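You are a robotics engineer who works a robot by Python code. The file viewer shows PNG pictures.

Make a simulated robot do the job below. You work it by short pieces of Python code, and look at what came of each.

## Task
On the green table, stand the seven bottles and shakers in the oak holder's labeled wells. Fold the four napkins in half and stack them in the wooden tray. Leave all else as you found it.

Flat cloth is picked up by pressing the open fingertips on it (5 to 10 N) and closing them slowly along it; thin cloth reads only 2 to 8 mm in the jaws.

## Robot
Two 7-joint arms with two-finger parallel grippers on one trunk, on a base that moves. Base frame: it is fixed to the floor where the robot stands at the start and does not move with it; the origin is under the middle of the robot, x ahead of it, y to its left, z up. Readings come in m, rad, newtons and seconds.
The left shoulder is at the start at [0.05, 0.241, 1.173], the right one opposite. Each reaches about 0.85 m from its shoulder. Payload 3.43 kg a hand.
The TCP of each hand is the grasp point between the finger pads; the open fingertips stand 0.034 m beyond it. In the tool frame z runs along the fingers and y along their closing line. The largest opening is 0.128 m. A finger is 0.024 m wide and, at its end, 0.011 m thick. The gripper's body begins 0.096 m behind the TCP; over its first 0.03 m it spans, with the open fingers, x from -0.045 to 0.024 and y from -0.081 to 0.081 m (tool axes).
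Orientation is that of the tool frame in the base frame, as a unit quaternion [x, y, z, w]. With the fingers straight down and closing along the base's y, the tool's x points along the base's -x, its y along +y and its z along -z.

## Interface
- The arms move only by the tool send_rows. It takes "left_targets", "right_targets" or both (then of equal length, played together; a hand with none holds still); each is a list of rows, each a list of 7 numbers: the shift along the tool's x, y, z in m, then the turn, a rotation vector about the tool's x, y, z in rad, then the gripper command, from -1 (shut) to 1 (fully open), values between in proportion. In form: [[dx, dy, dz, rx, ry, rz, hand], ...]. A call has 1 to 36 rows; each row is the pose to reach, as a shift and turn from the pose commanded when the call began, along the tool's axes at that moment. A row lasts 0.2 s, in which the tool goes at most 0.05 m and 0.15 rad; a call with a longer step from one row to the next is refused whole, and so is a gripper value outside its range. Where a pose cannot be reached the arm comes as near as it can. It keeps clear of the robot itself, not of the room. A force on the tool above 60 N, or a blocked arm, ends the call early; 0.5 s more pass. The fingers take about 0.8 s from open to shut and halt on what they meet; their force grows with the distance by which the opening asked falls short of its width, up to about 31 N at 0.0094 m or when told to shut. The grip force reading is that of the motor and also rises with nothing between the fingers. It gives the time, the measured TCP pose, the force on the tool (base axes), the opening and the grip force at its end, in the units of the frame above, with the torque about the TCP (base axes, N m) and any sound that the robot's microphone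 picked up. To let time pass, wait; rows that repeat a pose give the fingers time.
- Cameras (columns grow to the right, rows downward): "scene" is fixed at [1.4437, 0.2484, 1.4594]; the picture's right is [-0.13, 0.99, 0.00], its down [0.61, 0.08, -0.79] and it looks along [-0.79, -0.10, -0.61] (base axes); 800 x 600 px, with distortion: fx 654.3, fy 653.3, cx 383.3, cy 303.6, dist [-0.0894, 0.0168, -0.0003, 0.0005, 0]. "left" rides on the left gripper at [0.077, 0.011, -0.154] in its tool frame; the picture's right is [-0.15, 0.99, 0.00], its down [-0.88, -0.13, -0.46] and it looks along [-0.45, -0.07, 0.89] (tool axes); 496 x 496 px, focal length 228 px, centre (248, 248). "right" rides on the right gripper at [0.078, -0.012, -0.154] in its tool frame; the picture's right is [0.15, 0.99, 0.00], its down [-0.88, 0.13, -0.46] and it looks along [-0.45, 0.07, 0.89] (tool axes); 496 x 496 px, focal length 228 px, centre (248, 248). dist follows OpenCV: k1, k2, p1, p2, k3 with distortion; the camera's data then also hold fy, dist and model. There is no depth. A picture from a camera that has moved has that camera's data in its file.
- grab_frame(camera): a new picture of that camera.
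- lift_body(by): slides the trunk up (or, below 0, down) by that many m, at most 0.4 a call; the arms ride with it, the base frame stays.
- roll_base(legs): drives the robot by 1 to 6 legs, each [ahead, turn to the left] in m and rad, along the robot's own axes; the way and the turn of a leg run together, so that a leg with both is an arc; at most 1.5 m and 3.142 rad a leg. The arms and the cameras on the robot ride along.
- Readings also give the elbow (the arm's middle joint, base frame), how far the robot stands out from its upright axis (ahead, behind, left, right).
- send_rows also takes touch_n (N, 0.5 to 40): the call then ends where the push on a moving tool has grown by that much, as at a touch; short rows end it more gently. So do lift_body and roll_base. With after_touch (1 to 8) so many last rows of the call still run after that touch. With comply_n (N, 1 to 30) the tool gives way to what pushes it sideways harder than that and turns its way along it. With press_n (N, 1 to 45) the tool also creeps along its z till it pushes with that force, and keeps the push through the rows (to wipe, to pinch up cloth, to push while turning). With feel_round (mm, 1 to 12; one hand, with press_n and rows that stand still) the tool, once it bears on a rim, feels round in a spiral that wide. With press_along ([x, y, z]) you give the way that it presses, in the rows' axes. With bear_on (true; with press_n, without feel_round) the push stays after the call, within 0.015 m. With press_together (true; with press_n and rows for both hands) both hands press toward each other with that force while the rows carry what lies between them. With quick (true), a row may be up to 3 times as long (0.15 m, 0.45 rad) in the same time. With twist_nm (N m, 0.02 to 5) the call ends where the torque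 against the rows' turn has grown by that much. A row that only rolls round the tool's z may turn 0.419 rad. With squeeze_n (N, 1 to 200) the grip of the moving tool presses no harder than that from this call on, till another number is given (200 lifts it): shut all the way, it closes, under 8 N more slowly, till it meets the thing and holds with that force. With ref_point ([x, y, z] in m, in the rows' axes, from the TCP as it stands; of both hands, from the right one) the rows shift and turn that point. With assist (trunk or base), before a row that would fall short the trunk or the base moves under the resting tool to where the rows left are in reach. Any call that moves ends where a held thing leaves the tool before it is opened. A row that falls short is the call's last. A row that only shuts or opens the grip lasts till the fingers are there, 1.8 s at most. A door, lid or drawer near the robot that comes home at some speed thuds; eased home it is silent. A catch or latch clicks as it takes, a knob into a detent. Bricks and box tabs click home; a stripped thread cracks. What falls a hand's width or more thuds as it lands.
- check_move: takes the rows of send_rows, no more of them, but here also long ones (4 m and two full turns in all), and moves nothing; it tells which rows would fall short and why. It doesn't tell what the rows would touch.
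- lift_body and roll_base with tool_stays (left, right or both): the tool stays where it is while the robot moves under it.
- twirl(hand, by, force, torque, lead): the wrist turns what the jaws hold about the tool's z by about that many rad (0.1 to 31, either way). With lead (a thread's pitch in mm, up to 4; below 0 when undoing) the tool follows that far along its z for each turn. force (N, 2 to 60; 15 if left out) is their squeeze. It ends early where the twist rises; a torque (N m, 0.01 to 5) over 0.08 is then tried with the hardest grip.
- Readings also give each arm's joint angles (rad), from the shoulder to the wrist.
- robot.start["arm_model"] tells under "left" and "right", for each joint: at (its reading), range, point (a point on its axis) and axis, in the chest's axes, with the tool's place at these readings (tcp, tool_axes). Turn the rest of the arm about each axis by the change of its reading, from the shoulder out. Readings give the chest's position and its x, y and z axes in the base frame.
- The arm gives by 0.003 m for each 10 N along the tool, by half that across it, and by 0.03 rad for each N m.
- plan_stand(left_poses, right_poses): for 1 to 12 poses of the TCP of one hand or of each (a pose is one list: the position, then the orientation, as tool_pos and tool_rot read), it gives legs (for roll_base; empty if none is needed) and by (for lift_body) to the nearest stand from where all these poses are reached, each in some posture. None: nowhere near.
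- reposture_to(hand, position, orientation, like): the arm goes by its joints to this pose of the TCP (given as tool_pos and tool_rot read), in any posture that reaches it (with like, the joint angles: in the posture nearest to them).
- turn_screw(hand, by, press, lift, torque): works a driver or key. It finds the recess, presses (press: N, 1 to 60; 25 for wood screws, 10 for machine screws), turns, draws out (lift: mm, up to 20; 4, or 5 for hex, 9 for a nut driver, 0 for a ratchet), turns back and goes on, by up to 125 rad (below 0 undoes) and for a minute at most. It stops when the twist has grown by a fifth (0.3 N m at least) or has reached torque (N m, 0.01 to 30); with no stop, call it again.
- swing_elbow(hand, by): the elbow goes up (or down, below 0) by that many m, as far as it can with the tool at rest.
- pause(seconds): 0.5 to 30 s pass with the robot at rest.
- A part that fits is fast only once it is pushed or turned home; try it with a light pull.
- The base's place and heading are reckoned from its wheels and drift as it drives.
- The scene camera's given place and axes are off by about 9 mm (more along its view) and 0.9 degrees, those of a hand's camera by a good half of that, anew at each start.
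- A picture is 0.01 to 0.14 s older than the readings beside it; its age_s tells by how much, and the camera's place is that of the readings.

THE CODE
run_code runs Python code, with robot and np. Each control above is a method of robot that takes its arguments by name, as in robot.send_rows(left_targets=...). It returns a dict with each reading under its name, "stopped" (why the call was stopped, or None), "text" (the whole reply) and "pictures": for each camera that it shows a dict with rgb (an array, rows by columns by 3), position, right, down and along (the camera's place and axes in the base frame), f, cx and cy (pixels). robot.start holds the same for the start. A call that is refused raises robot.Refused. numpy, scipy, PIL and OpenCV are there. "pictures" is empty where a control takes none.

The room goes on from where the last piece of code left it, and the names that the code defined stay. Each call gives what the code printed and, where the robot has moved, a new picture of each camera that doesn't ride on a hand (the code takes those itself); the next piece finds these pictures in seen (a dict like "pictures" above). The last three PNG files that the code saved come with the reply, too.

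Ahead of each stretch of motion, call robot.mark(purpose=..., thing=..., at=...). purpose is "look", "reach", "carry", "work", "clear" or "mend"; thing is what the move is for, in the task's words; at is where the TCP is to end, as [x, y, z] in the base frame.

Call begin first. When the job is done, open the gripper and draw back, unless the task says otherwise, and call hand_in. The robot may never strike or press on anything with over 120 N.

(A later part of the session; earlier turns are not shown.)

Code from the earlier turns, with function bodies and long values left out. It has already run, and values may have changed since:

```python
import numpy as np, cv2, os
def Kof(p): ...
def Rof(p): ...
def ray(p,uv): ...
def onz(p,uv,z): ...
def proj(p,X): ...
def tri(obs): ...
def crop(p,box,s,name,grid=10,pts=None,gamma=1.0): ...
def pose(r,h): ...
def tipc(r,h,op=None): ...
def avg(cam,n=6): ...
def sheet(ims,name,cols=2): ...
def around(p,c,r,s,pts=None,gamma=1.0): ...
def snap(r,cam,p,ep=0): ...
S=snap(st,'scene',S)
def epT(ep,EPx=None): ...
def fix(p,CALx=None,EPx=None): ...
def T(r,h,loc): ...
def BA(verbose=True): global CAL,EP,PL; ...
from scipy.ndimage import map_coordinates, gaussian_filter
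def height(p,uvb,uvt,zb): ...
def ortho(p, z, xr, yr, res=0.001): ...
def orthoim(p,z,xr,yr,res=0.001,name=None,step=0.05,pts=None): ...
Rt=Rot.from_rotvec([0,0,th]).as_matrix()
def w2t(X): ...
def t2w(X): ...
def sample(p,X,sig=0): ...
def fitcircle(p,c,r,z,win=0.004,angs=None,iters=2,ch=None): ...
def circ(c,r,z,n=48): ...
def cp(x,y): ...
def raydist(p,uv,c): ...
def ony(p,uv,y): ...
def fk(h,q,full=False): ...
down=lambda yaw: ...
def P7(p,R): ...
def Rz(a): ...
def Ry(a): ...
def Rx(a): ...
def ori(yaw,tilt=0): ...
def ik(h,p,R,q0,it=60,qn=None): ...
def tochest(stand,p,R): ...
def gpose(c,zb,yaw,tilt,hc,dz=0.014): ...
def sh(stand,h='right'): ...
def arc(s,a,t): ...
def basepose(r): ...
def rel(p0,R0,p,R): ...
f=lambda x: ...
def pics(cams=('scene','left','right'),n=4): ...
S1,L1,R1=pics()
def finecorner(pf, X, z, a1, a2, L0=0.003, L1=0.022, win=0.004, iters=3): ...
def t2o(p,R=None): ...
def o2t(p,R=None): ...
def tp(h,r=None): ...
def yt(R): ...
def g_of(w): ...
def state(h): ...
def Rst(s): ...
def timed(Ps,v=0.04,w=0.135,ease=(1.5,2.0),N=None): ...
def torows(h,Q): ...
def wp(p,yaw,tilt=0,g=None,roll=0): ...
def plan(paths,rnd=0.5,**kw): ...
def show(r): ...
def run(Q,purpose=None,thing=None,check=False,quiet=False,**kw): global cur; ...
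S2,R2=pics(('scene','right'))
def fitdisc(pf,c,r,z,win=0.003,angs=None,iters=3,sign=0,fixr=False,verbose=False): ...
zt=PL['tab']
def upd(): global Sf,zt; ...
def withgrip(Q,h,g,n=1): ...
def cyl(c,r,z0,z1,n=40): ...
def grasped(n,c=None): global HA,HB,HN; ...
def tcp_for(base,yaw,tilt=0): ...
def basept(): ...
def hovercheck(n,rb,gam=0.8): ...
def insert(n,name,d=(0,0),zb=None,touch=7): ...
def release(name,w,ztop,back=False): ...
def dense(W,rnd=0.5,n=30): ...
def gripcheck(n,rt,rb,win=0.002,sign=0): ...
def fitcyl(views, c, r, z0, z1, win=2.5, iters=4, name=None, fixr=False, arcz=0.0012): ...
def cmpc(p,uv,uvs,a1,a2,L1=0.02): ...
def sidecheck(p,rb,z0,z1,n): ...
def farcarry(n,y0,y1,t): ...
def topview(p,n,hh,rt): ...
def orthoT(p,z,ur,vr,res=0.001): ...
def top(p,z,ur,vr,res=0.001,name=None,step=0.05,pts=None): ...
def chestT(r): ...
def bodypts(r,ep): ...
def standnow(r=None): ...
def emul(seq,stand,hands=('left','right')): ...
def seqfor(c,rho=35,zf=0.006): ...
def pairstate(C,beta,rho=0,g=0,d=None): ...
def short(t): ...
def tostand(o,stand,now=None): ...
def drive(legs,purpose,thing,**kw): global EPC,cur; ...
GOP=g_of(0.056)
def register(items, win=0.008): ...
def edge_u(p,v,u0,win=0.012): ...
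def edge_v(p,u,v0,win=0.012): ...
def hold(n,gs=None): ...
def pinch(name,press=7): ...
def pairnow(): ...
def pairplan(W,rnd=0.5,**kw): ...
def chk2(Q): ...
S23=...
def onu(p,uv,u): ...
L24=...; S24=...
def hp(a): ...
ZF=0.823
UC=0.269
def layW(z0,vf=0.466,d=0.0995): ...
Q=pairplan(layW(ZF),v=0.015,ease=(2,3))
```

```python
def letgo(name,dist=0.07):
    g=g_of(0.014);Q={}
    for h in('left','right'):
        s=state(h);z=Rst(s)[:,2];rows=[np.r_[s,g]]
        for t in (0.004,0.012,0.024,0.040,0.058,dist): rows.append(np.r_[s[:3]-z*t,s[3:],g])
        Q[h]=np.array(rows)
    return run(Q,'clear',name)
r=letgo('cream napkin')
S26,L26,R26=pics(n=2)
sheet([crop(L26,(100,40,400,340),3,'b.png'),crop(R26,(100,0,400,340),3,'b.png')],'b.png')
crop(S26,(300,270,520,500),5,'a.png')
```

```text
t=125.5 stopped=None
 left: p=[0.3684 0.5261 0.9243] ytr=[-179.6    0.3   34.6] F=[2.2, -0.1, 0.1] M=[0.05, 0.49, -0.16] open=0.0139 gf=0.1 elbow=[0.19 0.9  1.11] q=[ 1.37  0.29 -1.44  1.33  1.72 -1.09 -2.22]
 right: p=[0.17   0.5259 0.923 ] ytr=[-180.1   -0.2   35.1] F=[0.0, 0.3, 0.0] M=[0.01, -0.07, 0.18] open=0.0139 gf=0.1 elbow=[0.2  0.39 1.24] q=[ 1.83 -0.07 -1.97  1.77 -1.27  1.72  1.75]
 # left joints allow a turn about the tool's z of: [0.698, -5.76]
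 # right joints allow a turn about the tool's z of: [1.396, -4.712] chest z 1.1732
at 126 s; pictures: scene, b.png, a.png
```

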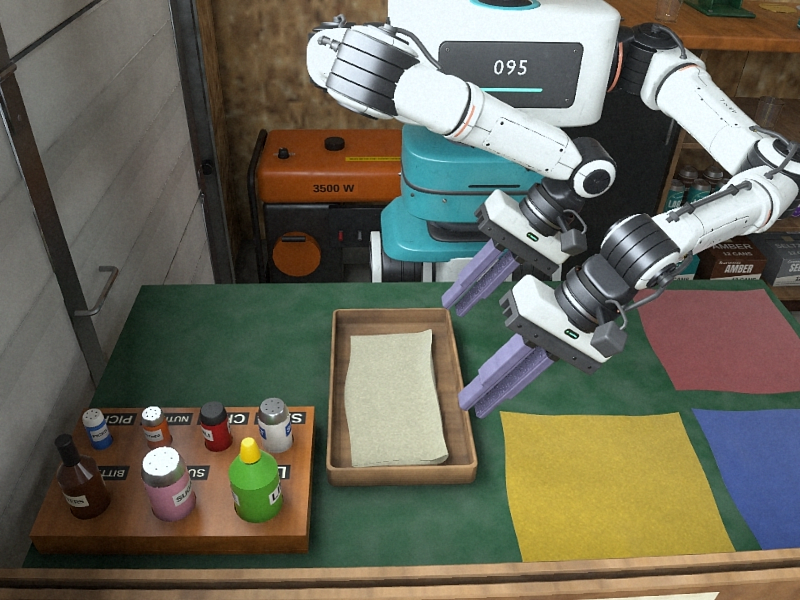

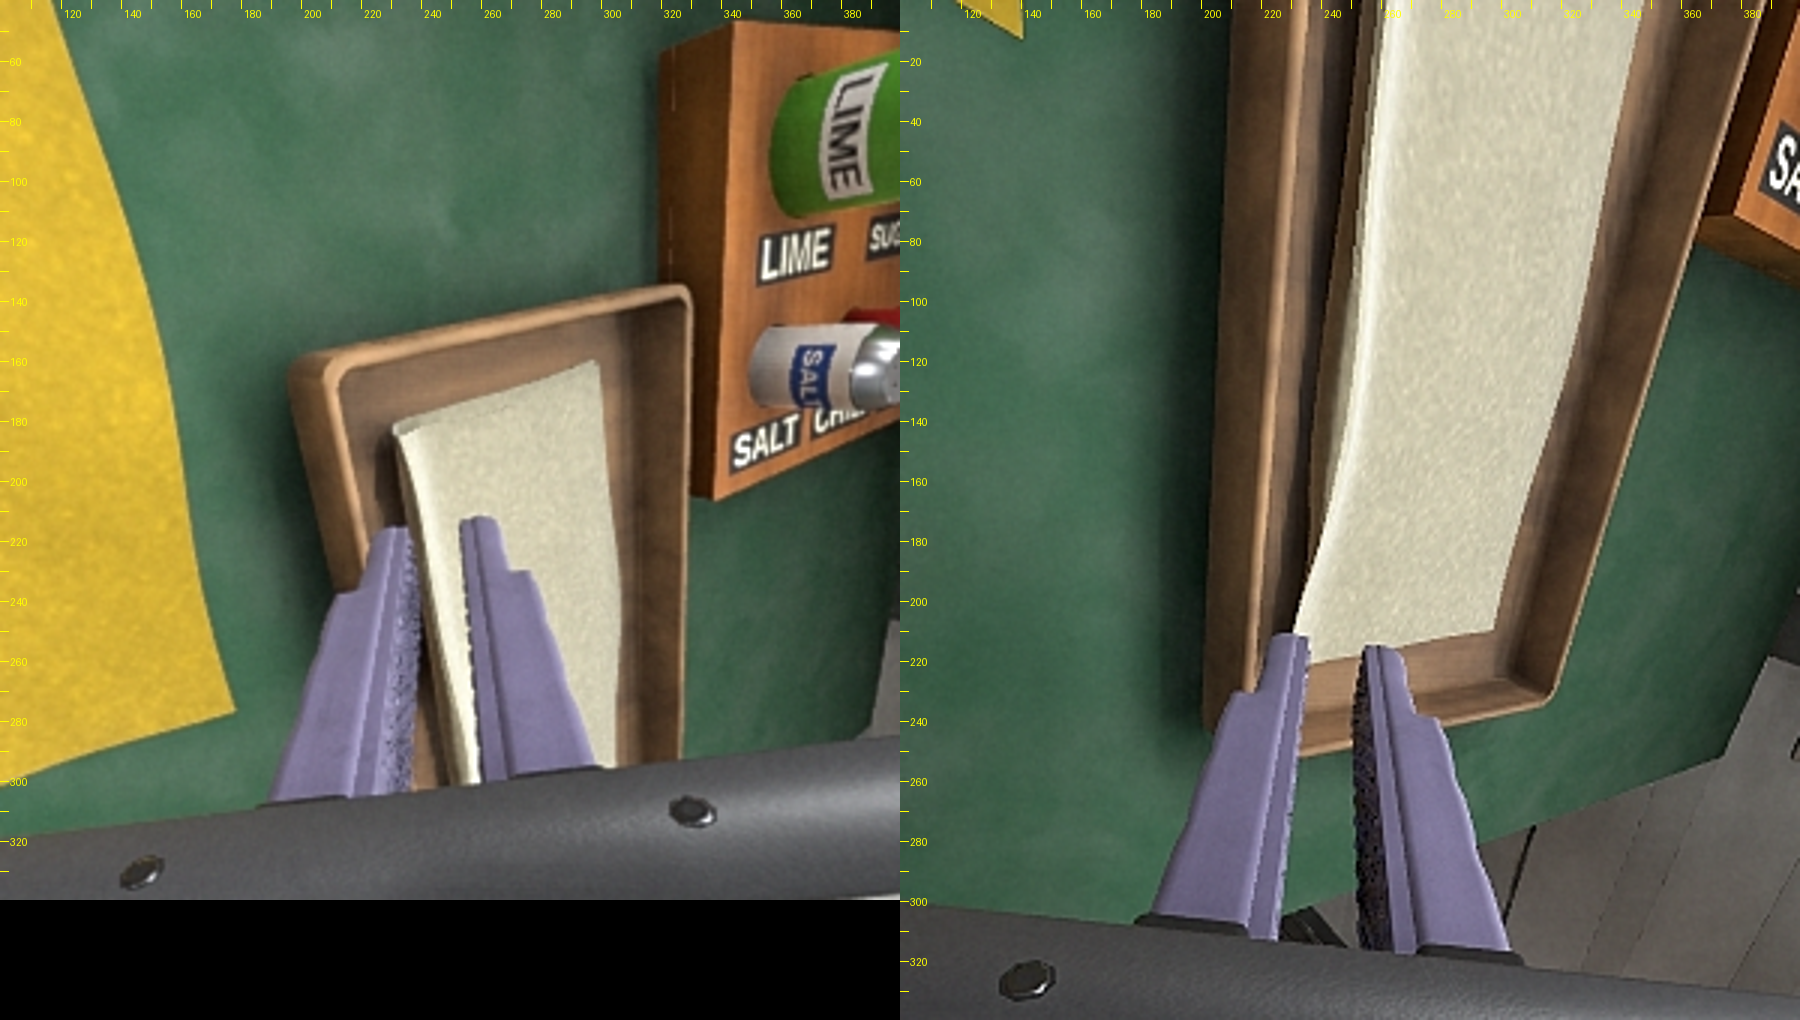

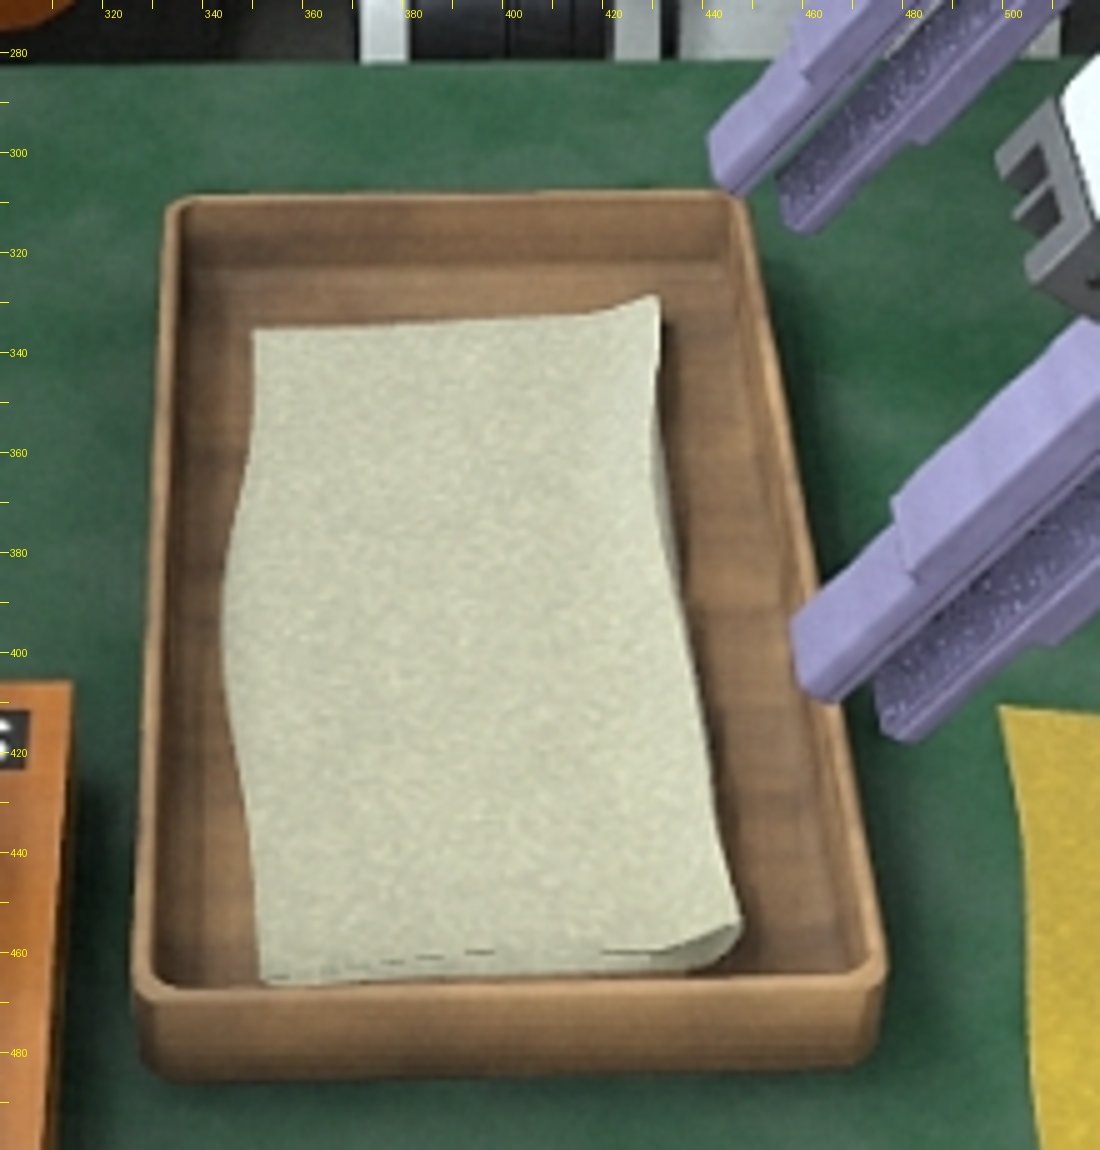

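```python
S27,L27,R27=pics(n=4)
sheet([around(S27,(432,455),28,14),around(L27,(243,183),28,14)],'a.png');os.remove('/tmp/t.png')
X,e=tri([(fix(S27),(447.5,454)),(fix(L27),(231.5,181))]);print('lip far',w2t(X).round(4),e)
top(S27,0.826,(0.08,0.48),(0.29,0.57),0.0005,'b.png')
for v in(0.565,0.58,0.62,0.68,0.74,0.775,0.79): a,b=edge_u(R1,v,0.312),edge_u(R1,v,0.562);print(v,round(a,4),round(b,4),round((a+b)/2,4))
print(edge_v(R1,0.436,0.55),edge_v(R1,0.44,0.802),edge_v(S27,0.436,0.55),edge_v(S27,0.44,0.802))
```

```text
lip far [0.3986 0.4807 0.8426] [array([0.8, 1.1]), array([1.3, 0.9])]
0.565 0.3074 0.556 0.4317
0.58 0.307 0.5563 0.4316
0.62 0.3132 0.5612 0.4372
0.68 0.3151 0.5686 0.4419
0.74 0.3197 0.5655 0.4426
0.775 0.3189 0.5655 0.4422
0.79 0.3167 0.5657 0.4412
0.5477 0.8019 0.5486000000000001 0.8028000000000001
at 126 s; pictures: a.png, b.png
```

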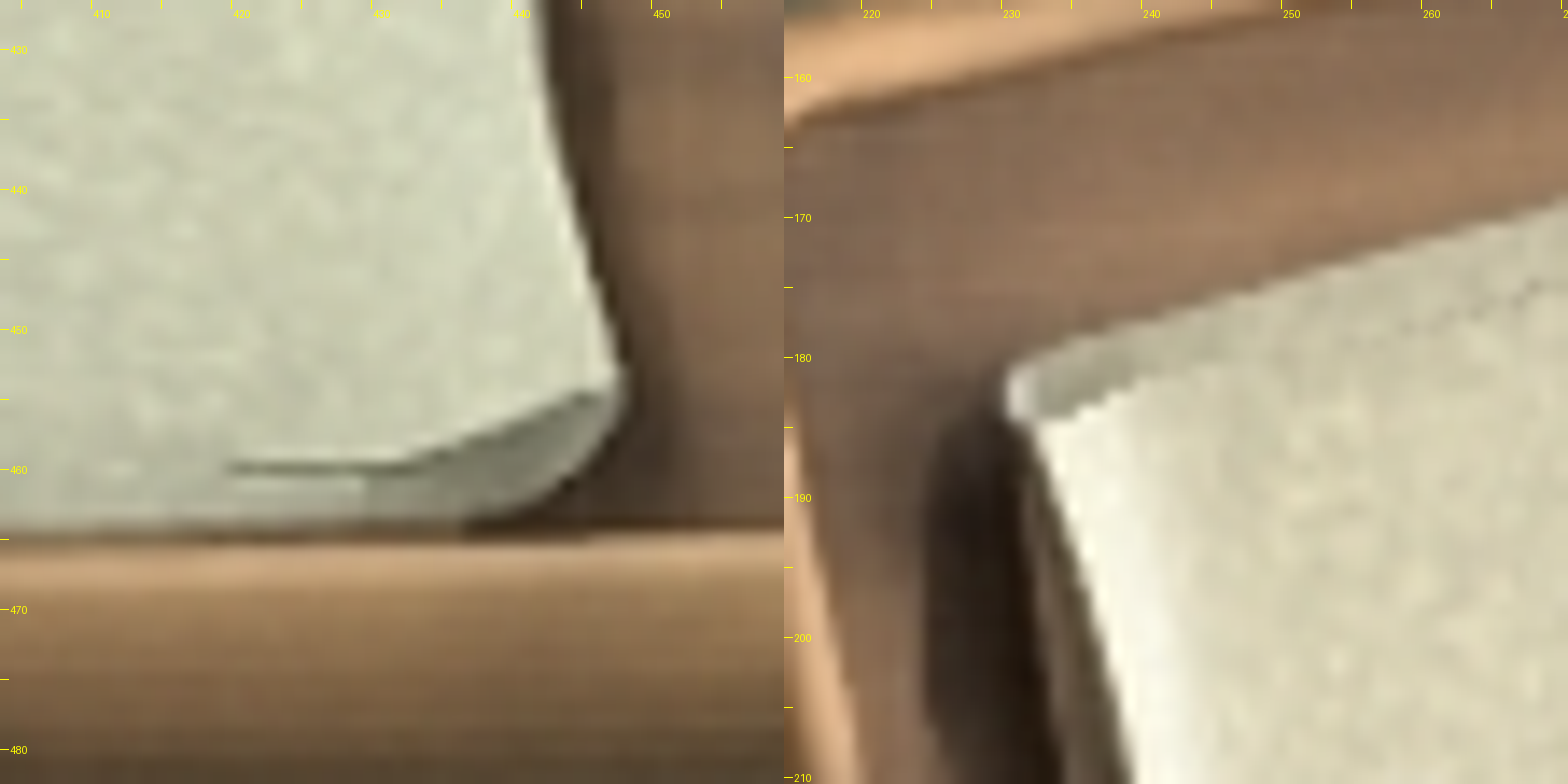

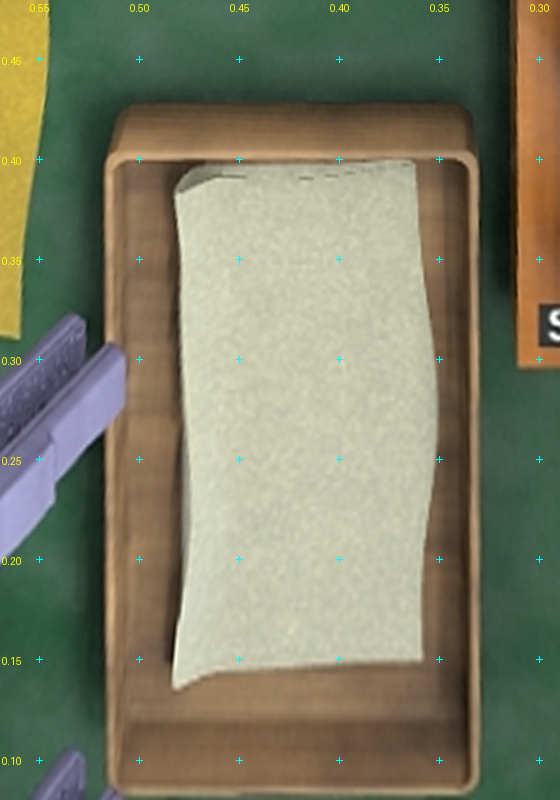

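```python
cy=(0.436,0.675);by=87.2
Q=pairplan([[0.30,0.57,zt+0.10,15,25,0.1,g_of(0.035)],[cy[0],cy[1],zt+0.07,by,0,0.1,GOP],[cy[0],cy[1],zt+0.007,by,0,0.1,GOP]],rnd=[0.5,(0.25,0.6)],v=0.04,w=0.135,ease=(1.5,3))
if chk2(Q):
    r=run(Q,'reach','yellow napkin');print(pairnow().round(4))
    pn=pairnow()
    if r['stopped'] is None and np.linalg.norm(pn[:2]-cy)<0.004 and abs(pn[3]-by)<1.2:
        r=pinch('yellow napkin')
    S28,L28,R28=pics(n=2)
    sheet([crop(L28,(100,100,400,340),3,'b.png'),crop(R28,(100,100,400,340),3,'b.png')],'b.png')
```

```text
16 rows: every row is in reach
t=129.2 stopped=None
 left: p=[0.4421 0.7749 0.8572] ytr=[-93.3   0.1  -0.3] F=[-0.3, -1.1, 1.9] M=[0.1, 0.05, 0.02] open=0.0549 gf=0.0 elbow=[0.19 0.93 1.14] q=[ 1.47  0.37 -1.67  0.98  1.57 -1.41 -1.03]
 right: p=[0.4308 0.5753 0.8577] ytr=[-93.   0.   0.] F=[0.7, 0.6, 0.3] M=[-0.16, 0.17, -0.02] open=0.0561 gf=0.1 elbow=[0.21 0.38 1.15] q=[ 1.52 -0.02 -1.8   0.78 -1.44  1.37 -0.71]
 # left joints allow a turn about the tool's z of: [1.92, -4.014]
 # right joints allow a turn about the tool's z of: [3.665, -2.269] chest z 1.1727
[ 0.4364  0.6751  0.8235 86.8121 -0.1654  0.0999 -0.125 ]
t=134.0 stopped=None
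 left: p=[0.441  0.7742 0.8554] ytr=[-93.1   0.3   0.2] F=[-1.5, -2.3, 6.7] M=[0.21, 0.15, 0.1] open=0.0019 gf=28.1 elbow=[0.19 0.93 1.14] q=[ 1.47  0.37 -1.66  1.    1.56 -1.4  -1.02]
 right: p=[0.4309 0.5748 0.855 ] ytr=[-92.8   0.1   0.2] F=[-0.7, 1.3, 7.5] M=[-0.39, 0.07, 0.05] open=0.0019 gf=31.0 elbow=[0.21 0.38 1.15] q=[ 1.51 -0.02 -1.8   0.76 -1.45  1.37 -0.72]
 # left joints allow a turn about the tool's z of: [1.92, -4.014]
 # right joints allow a turn about the tool's z of: [3.665, -2.269] chest z 1.1727
at 134 s; pictures: scene, b.png
```

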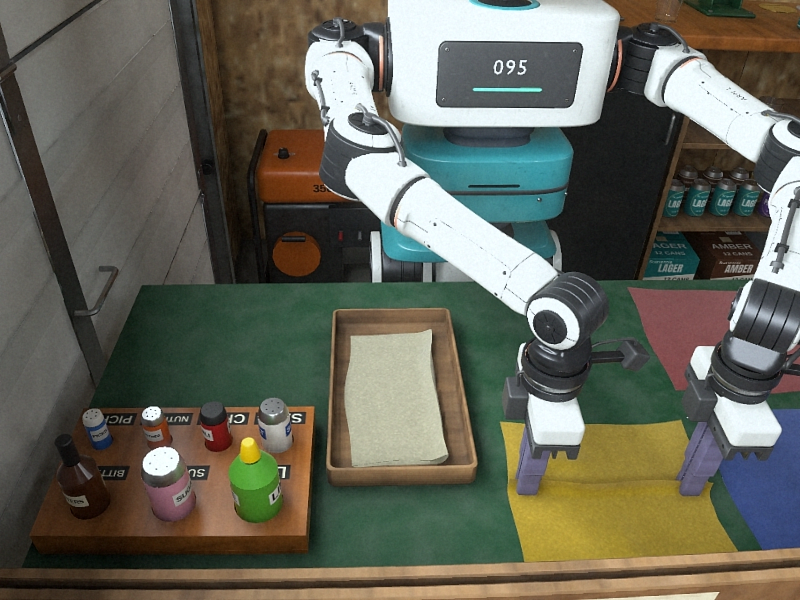

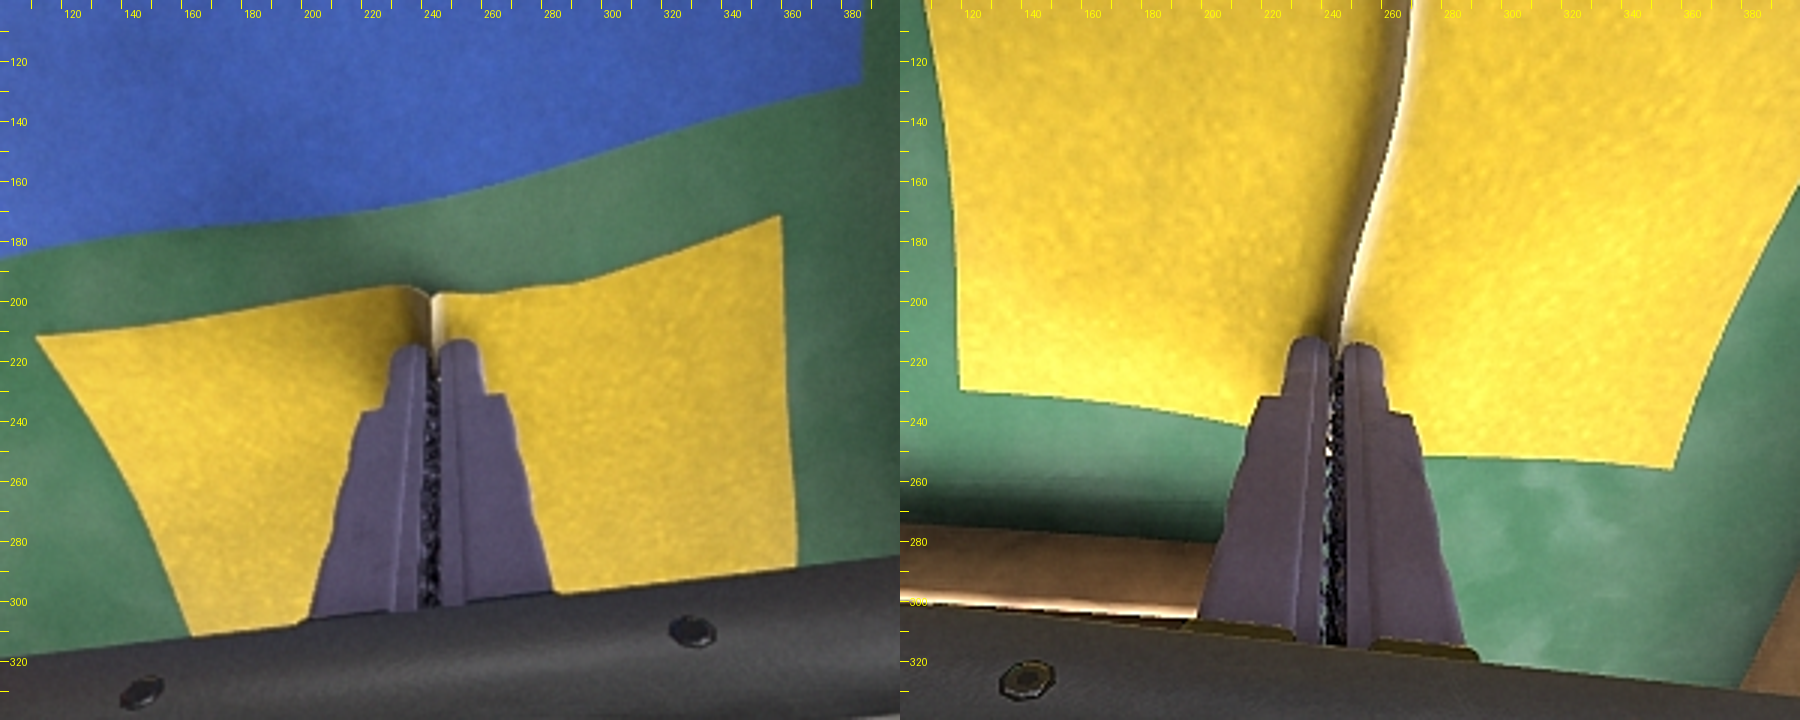

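```python
pn=pairnow()
Q=pairplan([[pn[0]-0.01,pn[1],zt+0.18,pn[3],0,0.099,-1],[0.31,0.49,zt+0.175,35,22,0.099,-1],[UC,0.368,zt+0.155,0,35,0.099,-1]],rnd=[(0.25,0.3),0.5],v=0.032,w=0.12,ease=(2,3.5))
if chk2(Q):
    r=run(Q,'carry','yellow napkin');print(pairnow().round(4))
    S29,L29,R29=pics(n=2)
    sheet([crop(L29,(100,40,400,340),3,'b.png'),crop(R29,(100,40,400,340),3,'b.png')],'b.png')
    crop(S29,(280,230,520,500),4.5,'a.png')
```

```text
22 rows: every row is in reach
t=138.9 stopped=None
 left: p=[0.3694 0.3874 0.9957] ytr=[-1.797e+02  1.000e-01  3.520e+01] F=[0.6, 1.2, 1.1] M=[-0.03, 0.33, -0.07] open=0.0019 gf=28.2 elbow=[0.2  0.77 1.15] q=[ 1.5  -0.14 -1.37  0.93  1.71 -1.17 -2.15]
 right: p=[0.1709 0.3868 0.9977] ytr=[-179.6    0.8   34.9] F=[0.2, 2.6, -0.4] M=[-0.45, -0.19, 0.11] open=0.0022 gf=31.1 elbow=[0.17 0.24 1.3 ] q=[ 2.06  0.41 -1.98  2.16 -1.25  1.78  1.61]
 # left joints allow a turn about the tool's z of: [0.698, -5.236]
 # right joints allow a turn about the tool's z of: [1.745, -4.538] chest z 1.1727
[ 0.27    0.3676  0.9689  0.1136 35.0484  0.0994 -1.    ]
at 140 s; pictures: scene, b.png, a.png
```

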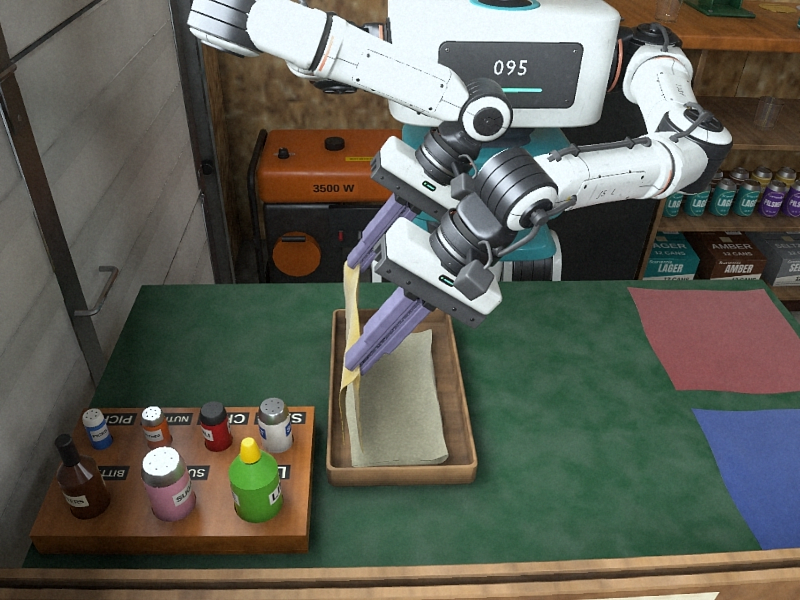

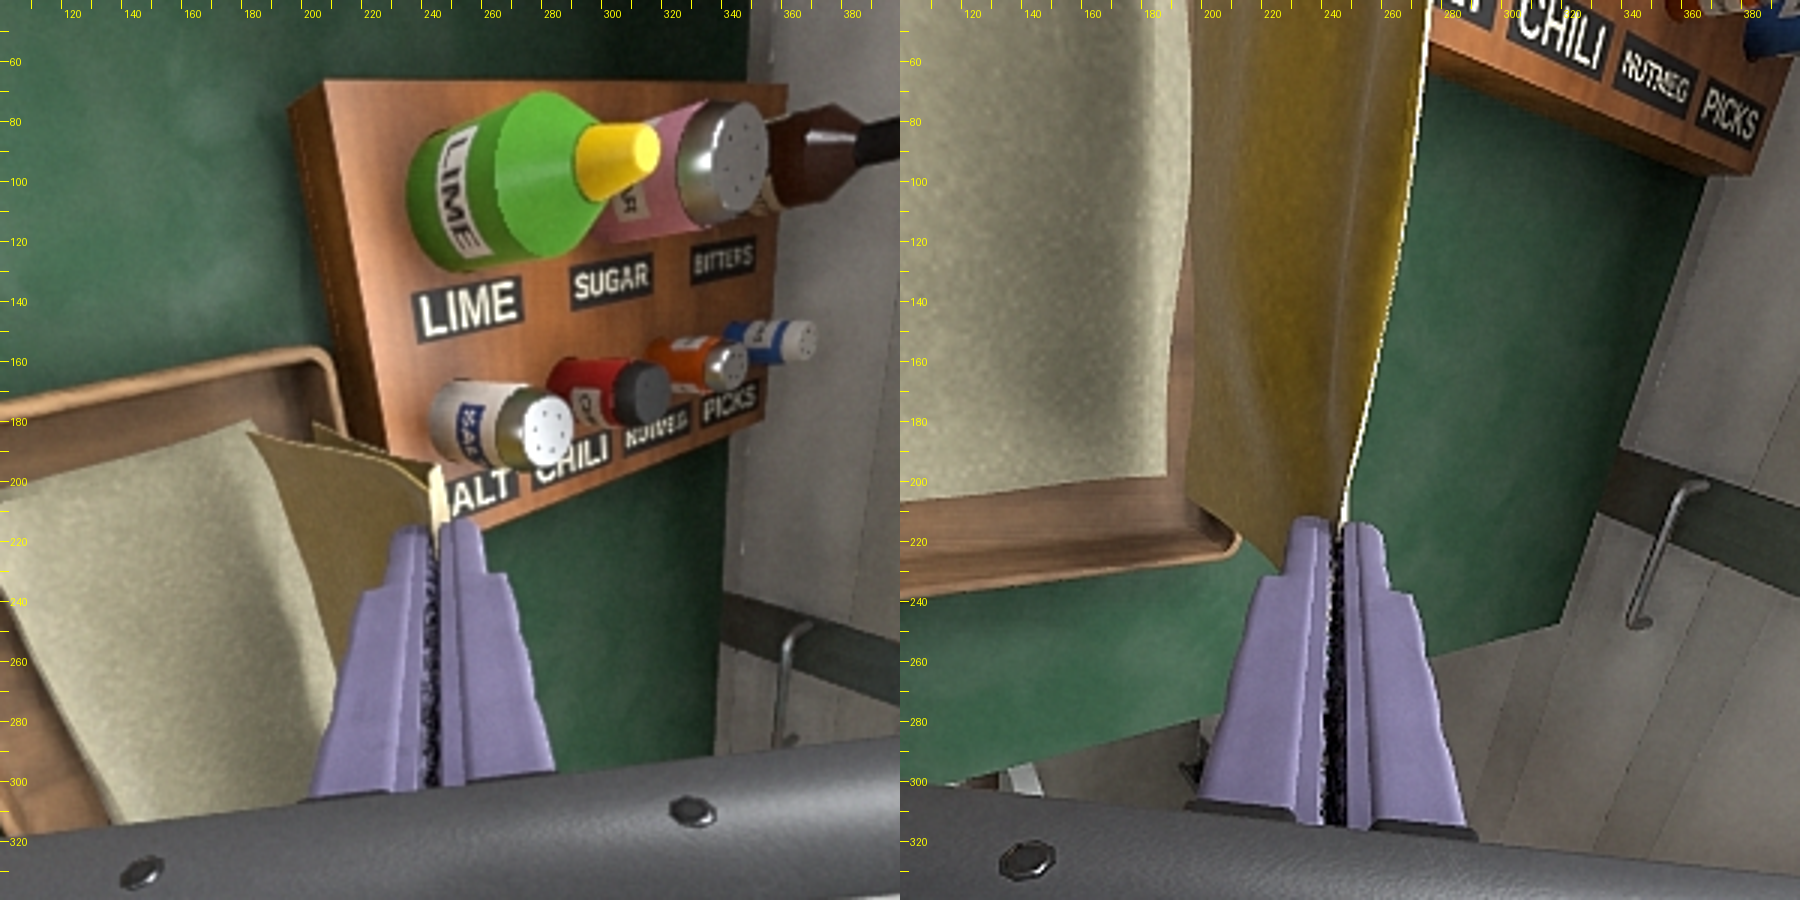

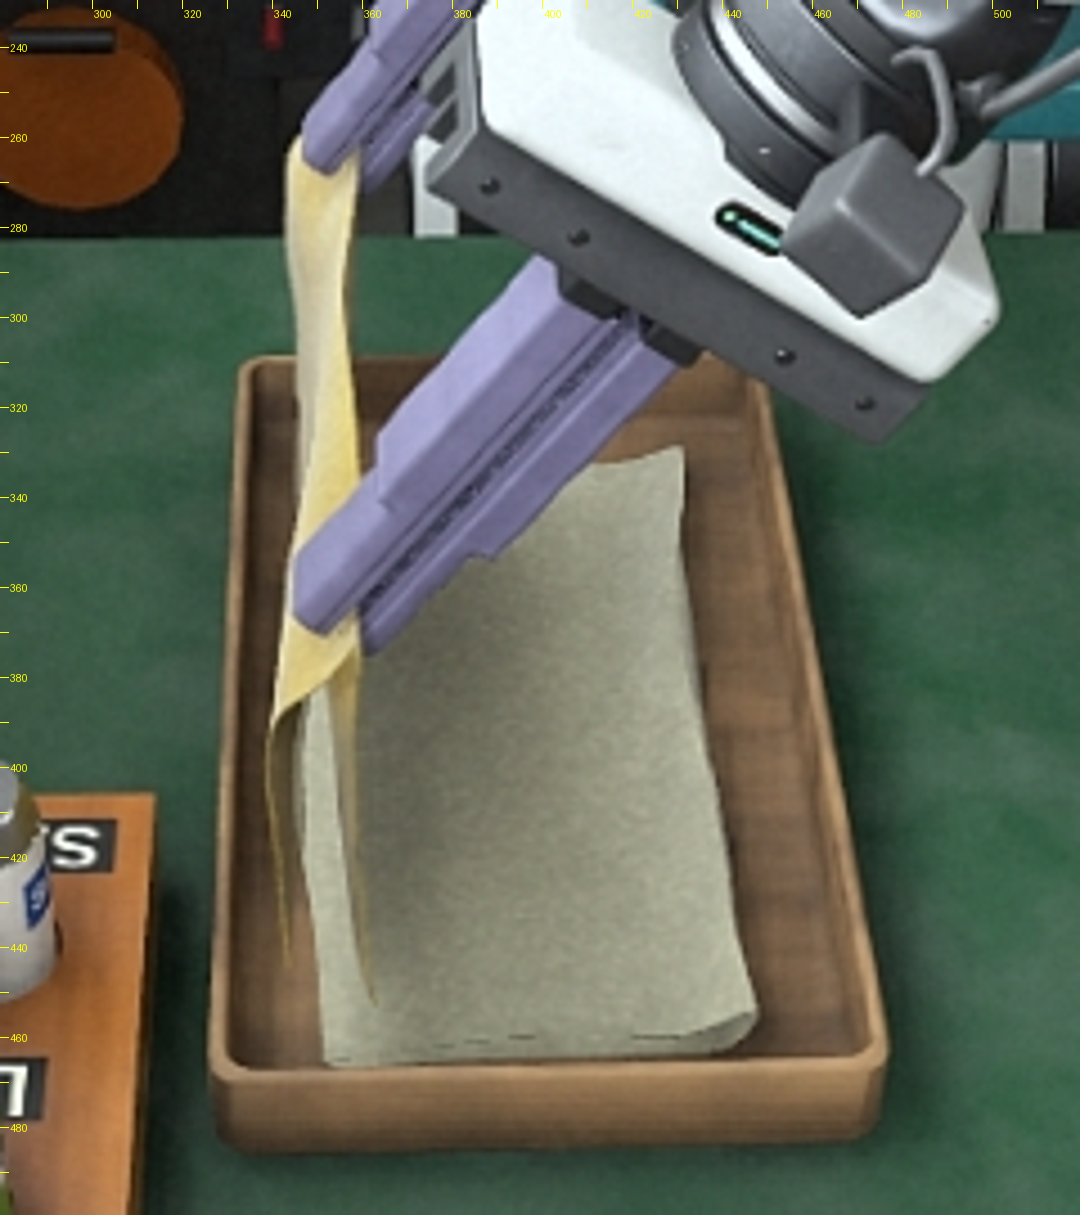

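```python
def layW(z0,zf,vf=0.466,v0=0.359,d=0.0995):
    return [[UC,v0,z0+0.116,0,35,d,-1],[UC,v0+0.03,z0+0.097,0,35,d,-1],[UC,v0+0.069,z0+0.065,0,35,d,-1],[UC,vf,zf,0,35,d,-1]]
Q=pairplan(layW(0.827,0.846),v=0.015,ease=(2,3))
if chk2(Q):
    r=run(Q,'carry','yellow napkin');print(pairnow().round(4))
    S30,L30,R30=pics(n=2)
    sheet([crop(L30,(100,40,400,340),3,'b.png'),crop(R30,(100,0,400,340),3,'b.png')],'b.png')
    crop(S30,(300,270,520,500),5,'a.png')
```

```text
14 rows: every row is in reach
t=142.6 stopped=None
 left: p=[0.3686 0.4865 0.8745] ytr=[-180.2   -0.    34.7] F=[0.2, 0.1, 2.1] M=[0.09, 0.11, 0.03] open=0.0019 gf=28.7 elbow=[0.19 0.86 1.08] q=[ 1.27  0.16 -1.44  1.19  1.63 -1.04 -2.26]
 right: p=[0.1696 0.4856 0.8732] ytr=[-180.3   -0.5   34.6] F=[-1.2, 1.0, -0.8] M=[-0.36, -0.34, 0.26] open=0.0022 gf=31.1 elbow=[0.21 0.36 1.22] q=[ 1.75  0.01 -2.08  1.86 -1.4   1.62  1.78]
 # left joints allow a turn about the tool's z of: [0.698, -5.236]
 # right joints allow a turn about the tool's z of: [1.222, -4.712] chest z 1.1741
[ 0.2692  0.4668  0.8459  0.2461 34.6107  0.0994 -1.    ]
at 143 s; pictures: scene, b.png, a.png
```

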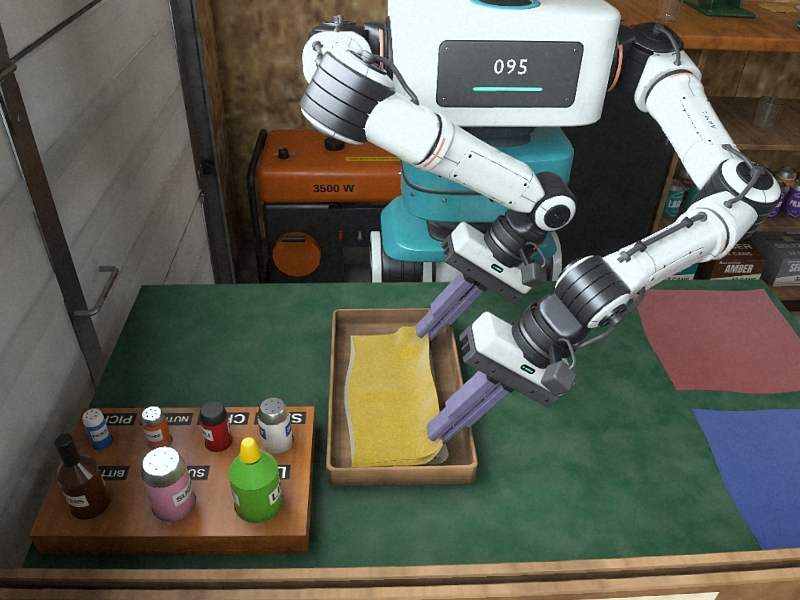

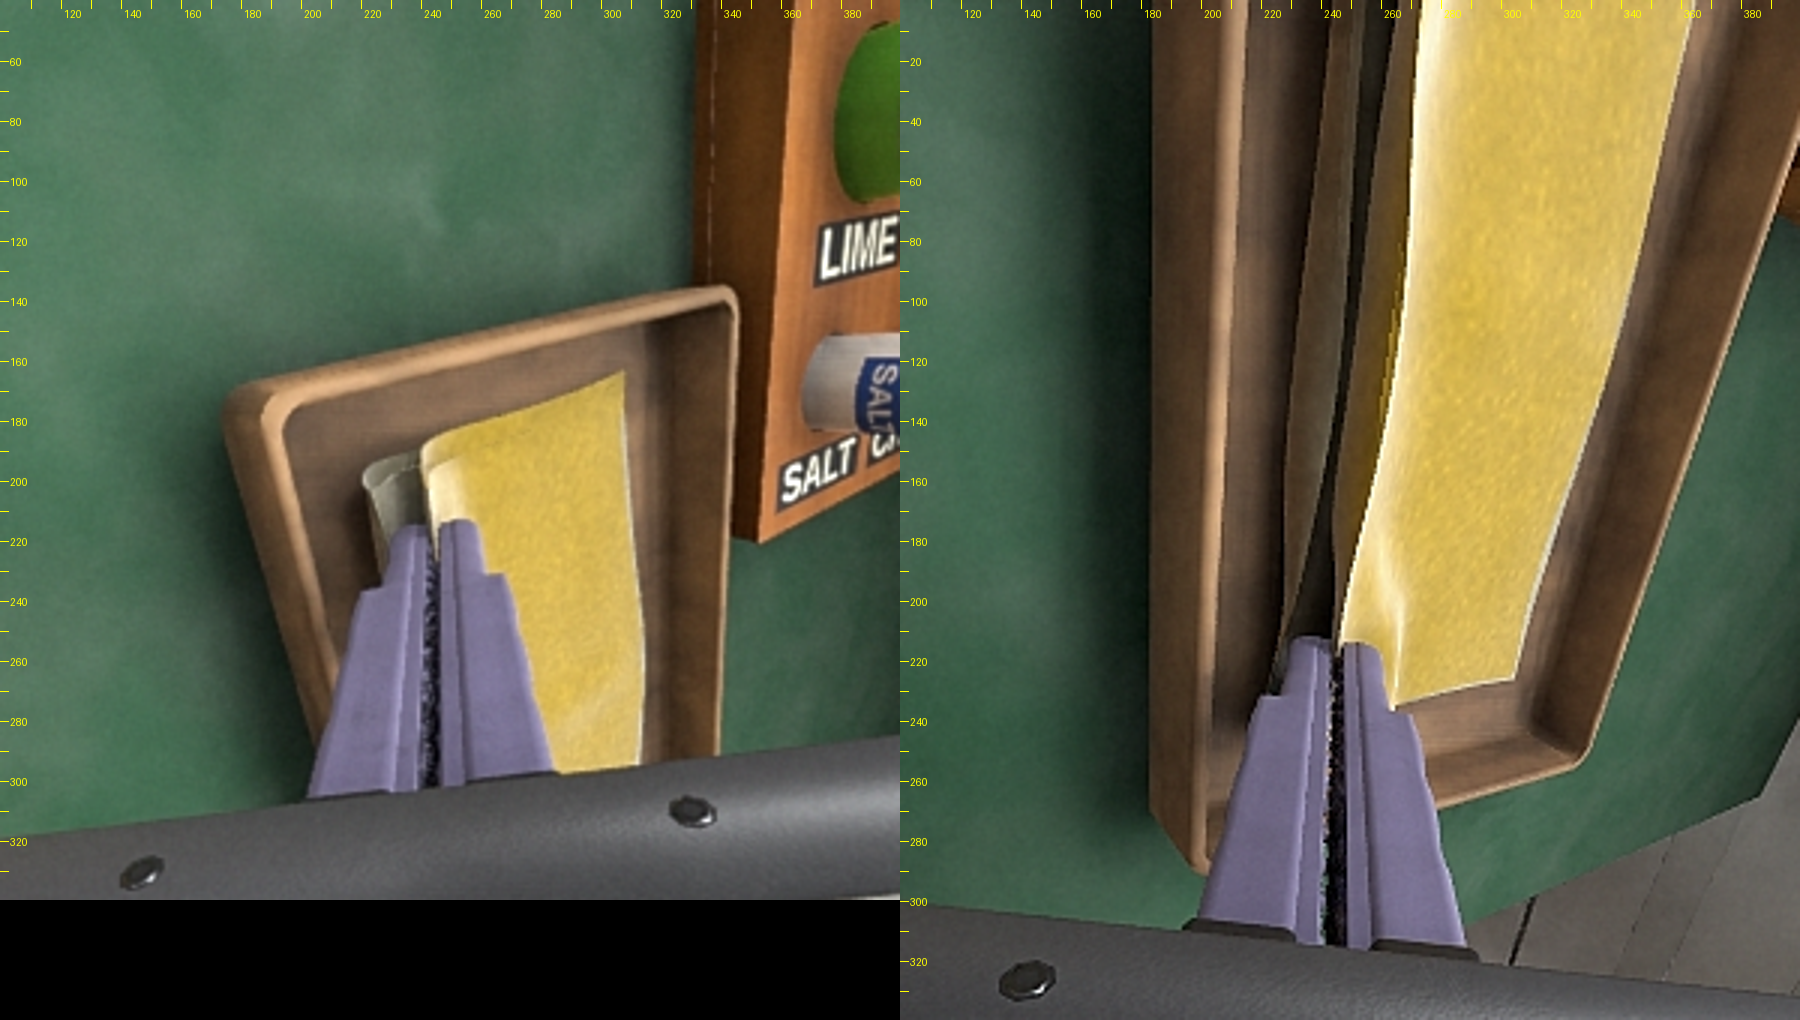

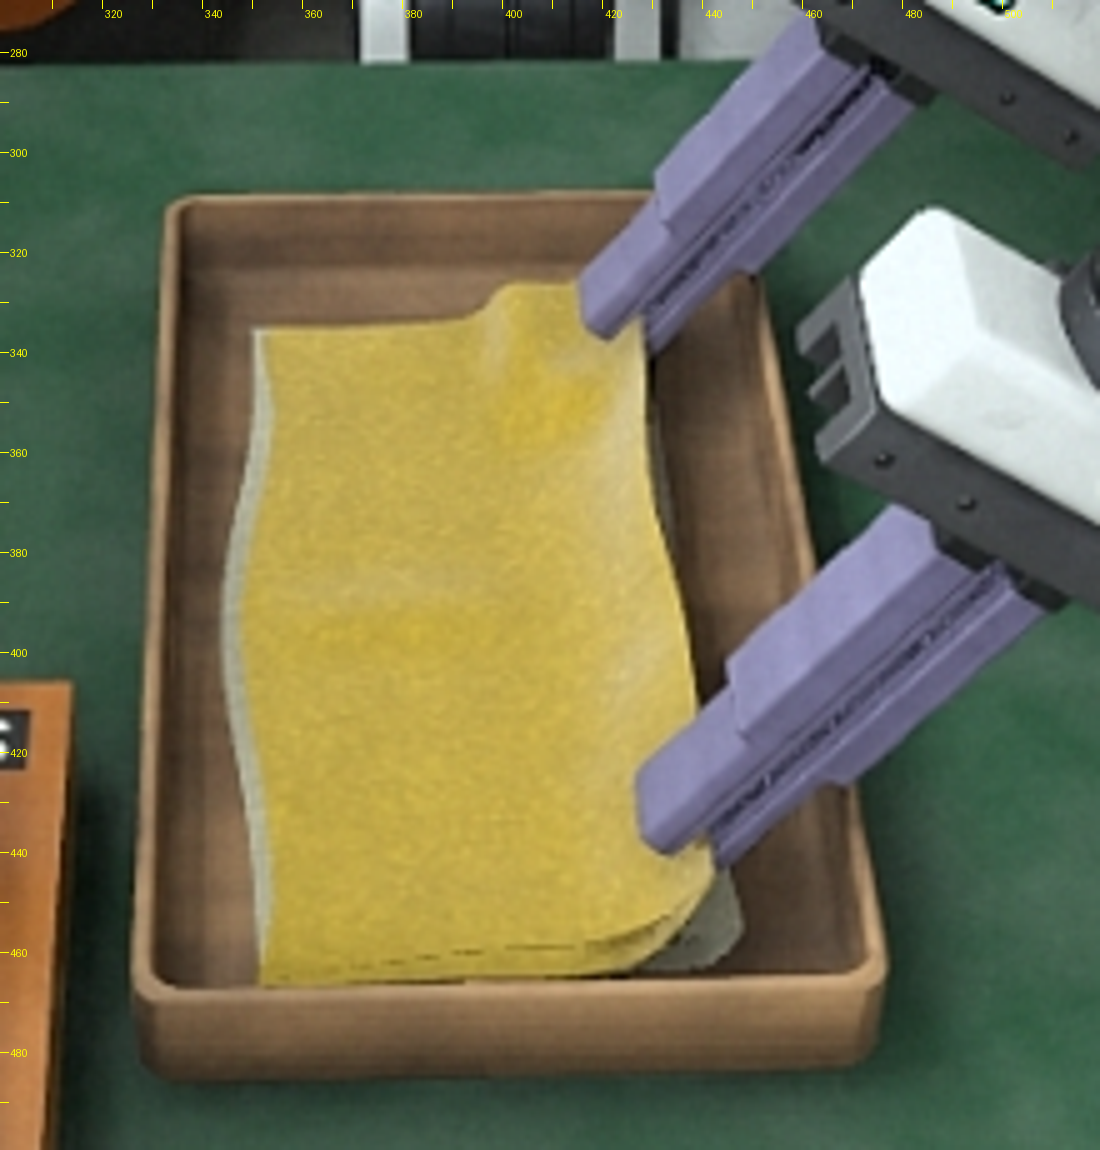

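```python
r=letgo('yellow napkin')
S31,L31,R31=pics(n=2)
sheet([crop(L31,(100,40,400,340),3,'b.png'),crop(R31,(100,0,400,340),3,'b.png')],'b.png')
crop(S31,(300,270,520,500),5,'a.png')
```

```text
t=144.5 stopped=None
 left: p=[0.3695 0.5267 0.9324] ytr=[-180.2   -0.    34.7] F=[1.2, -0.6, 0.9] M=[0.21, 0.42, -0.07] open=0.0139 gf=0.0 elbow=[0.19 0.9  1.11] q=[ 1.36  0.29 -1.39  1.33  1.69 -1.13 -2.22]
 right: p=[0.1688 0.5256 0.9311] ytr=[-180.3   -0.5   35.1] F=[-0.1, -0.2, 0.2] M=[-0.04, -0.16, 0.17] open=0.0139 gf=0.0 elbow=[0.2  0.39 1.25] q=[ 1.83 -0.06 -1.95  1.78 -1.26  1.74  1.76]
 # left joints allow a turn about the tool's z of: [0.698, -5.76]
 # right joints allow a turn about the tool's z of: [1.396, -4.712] chest z 1.173
at 144 s; pictures: scene, b.png, a.png
```

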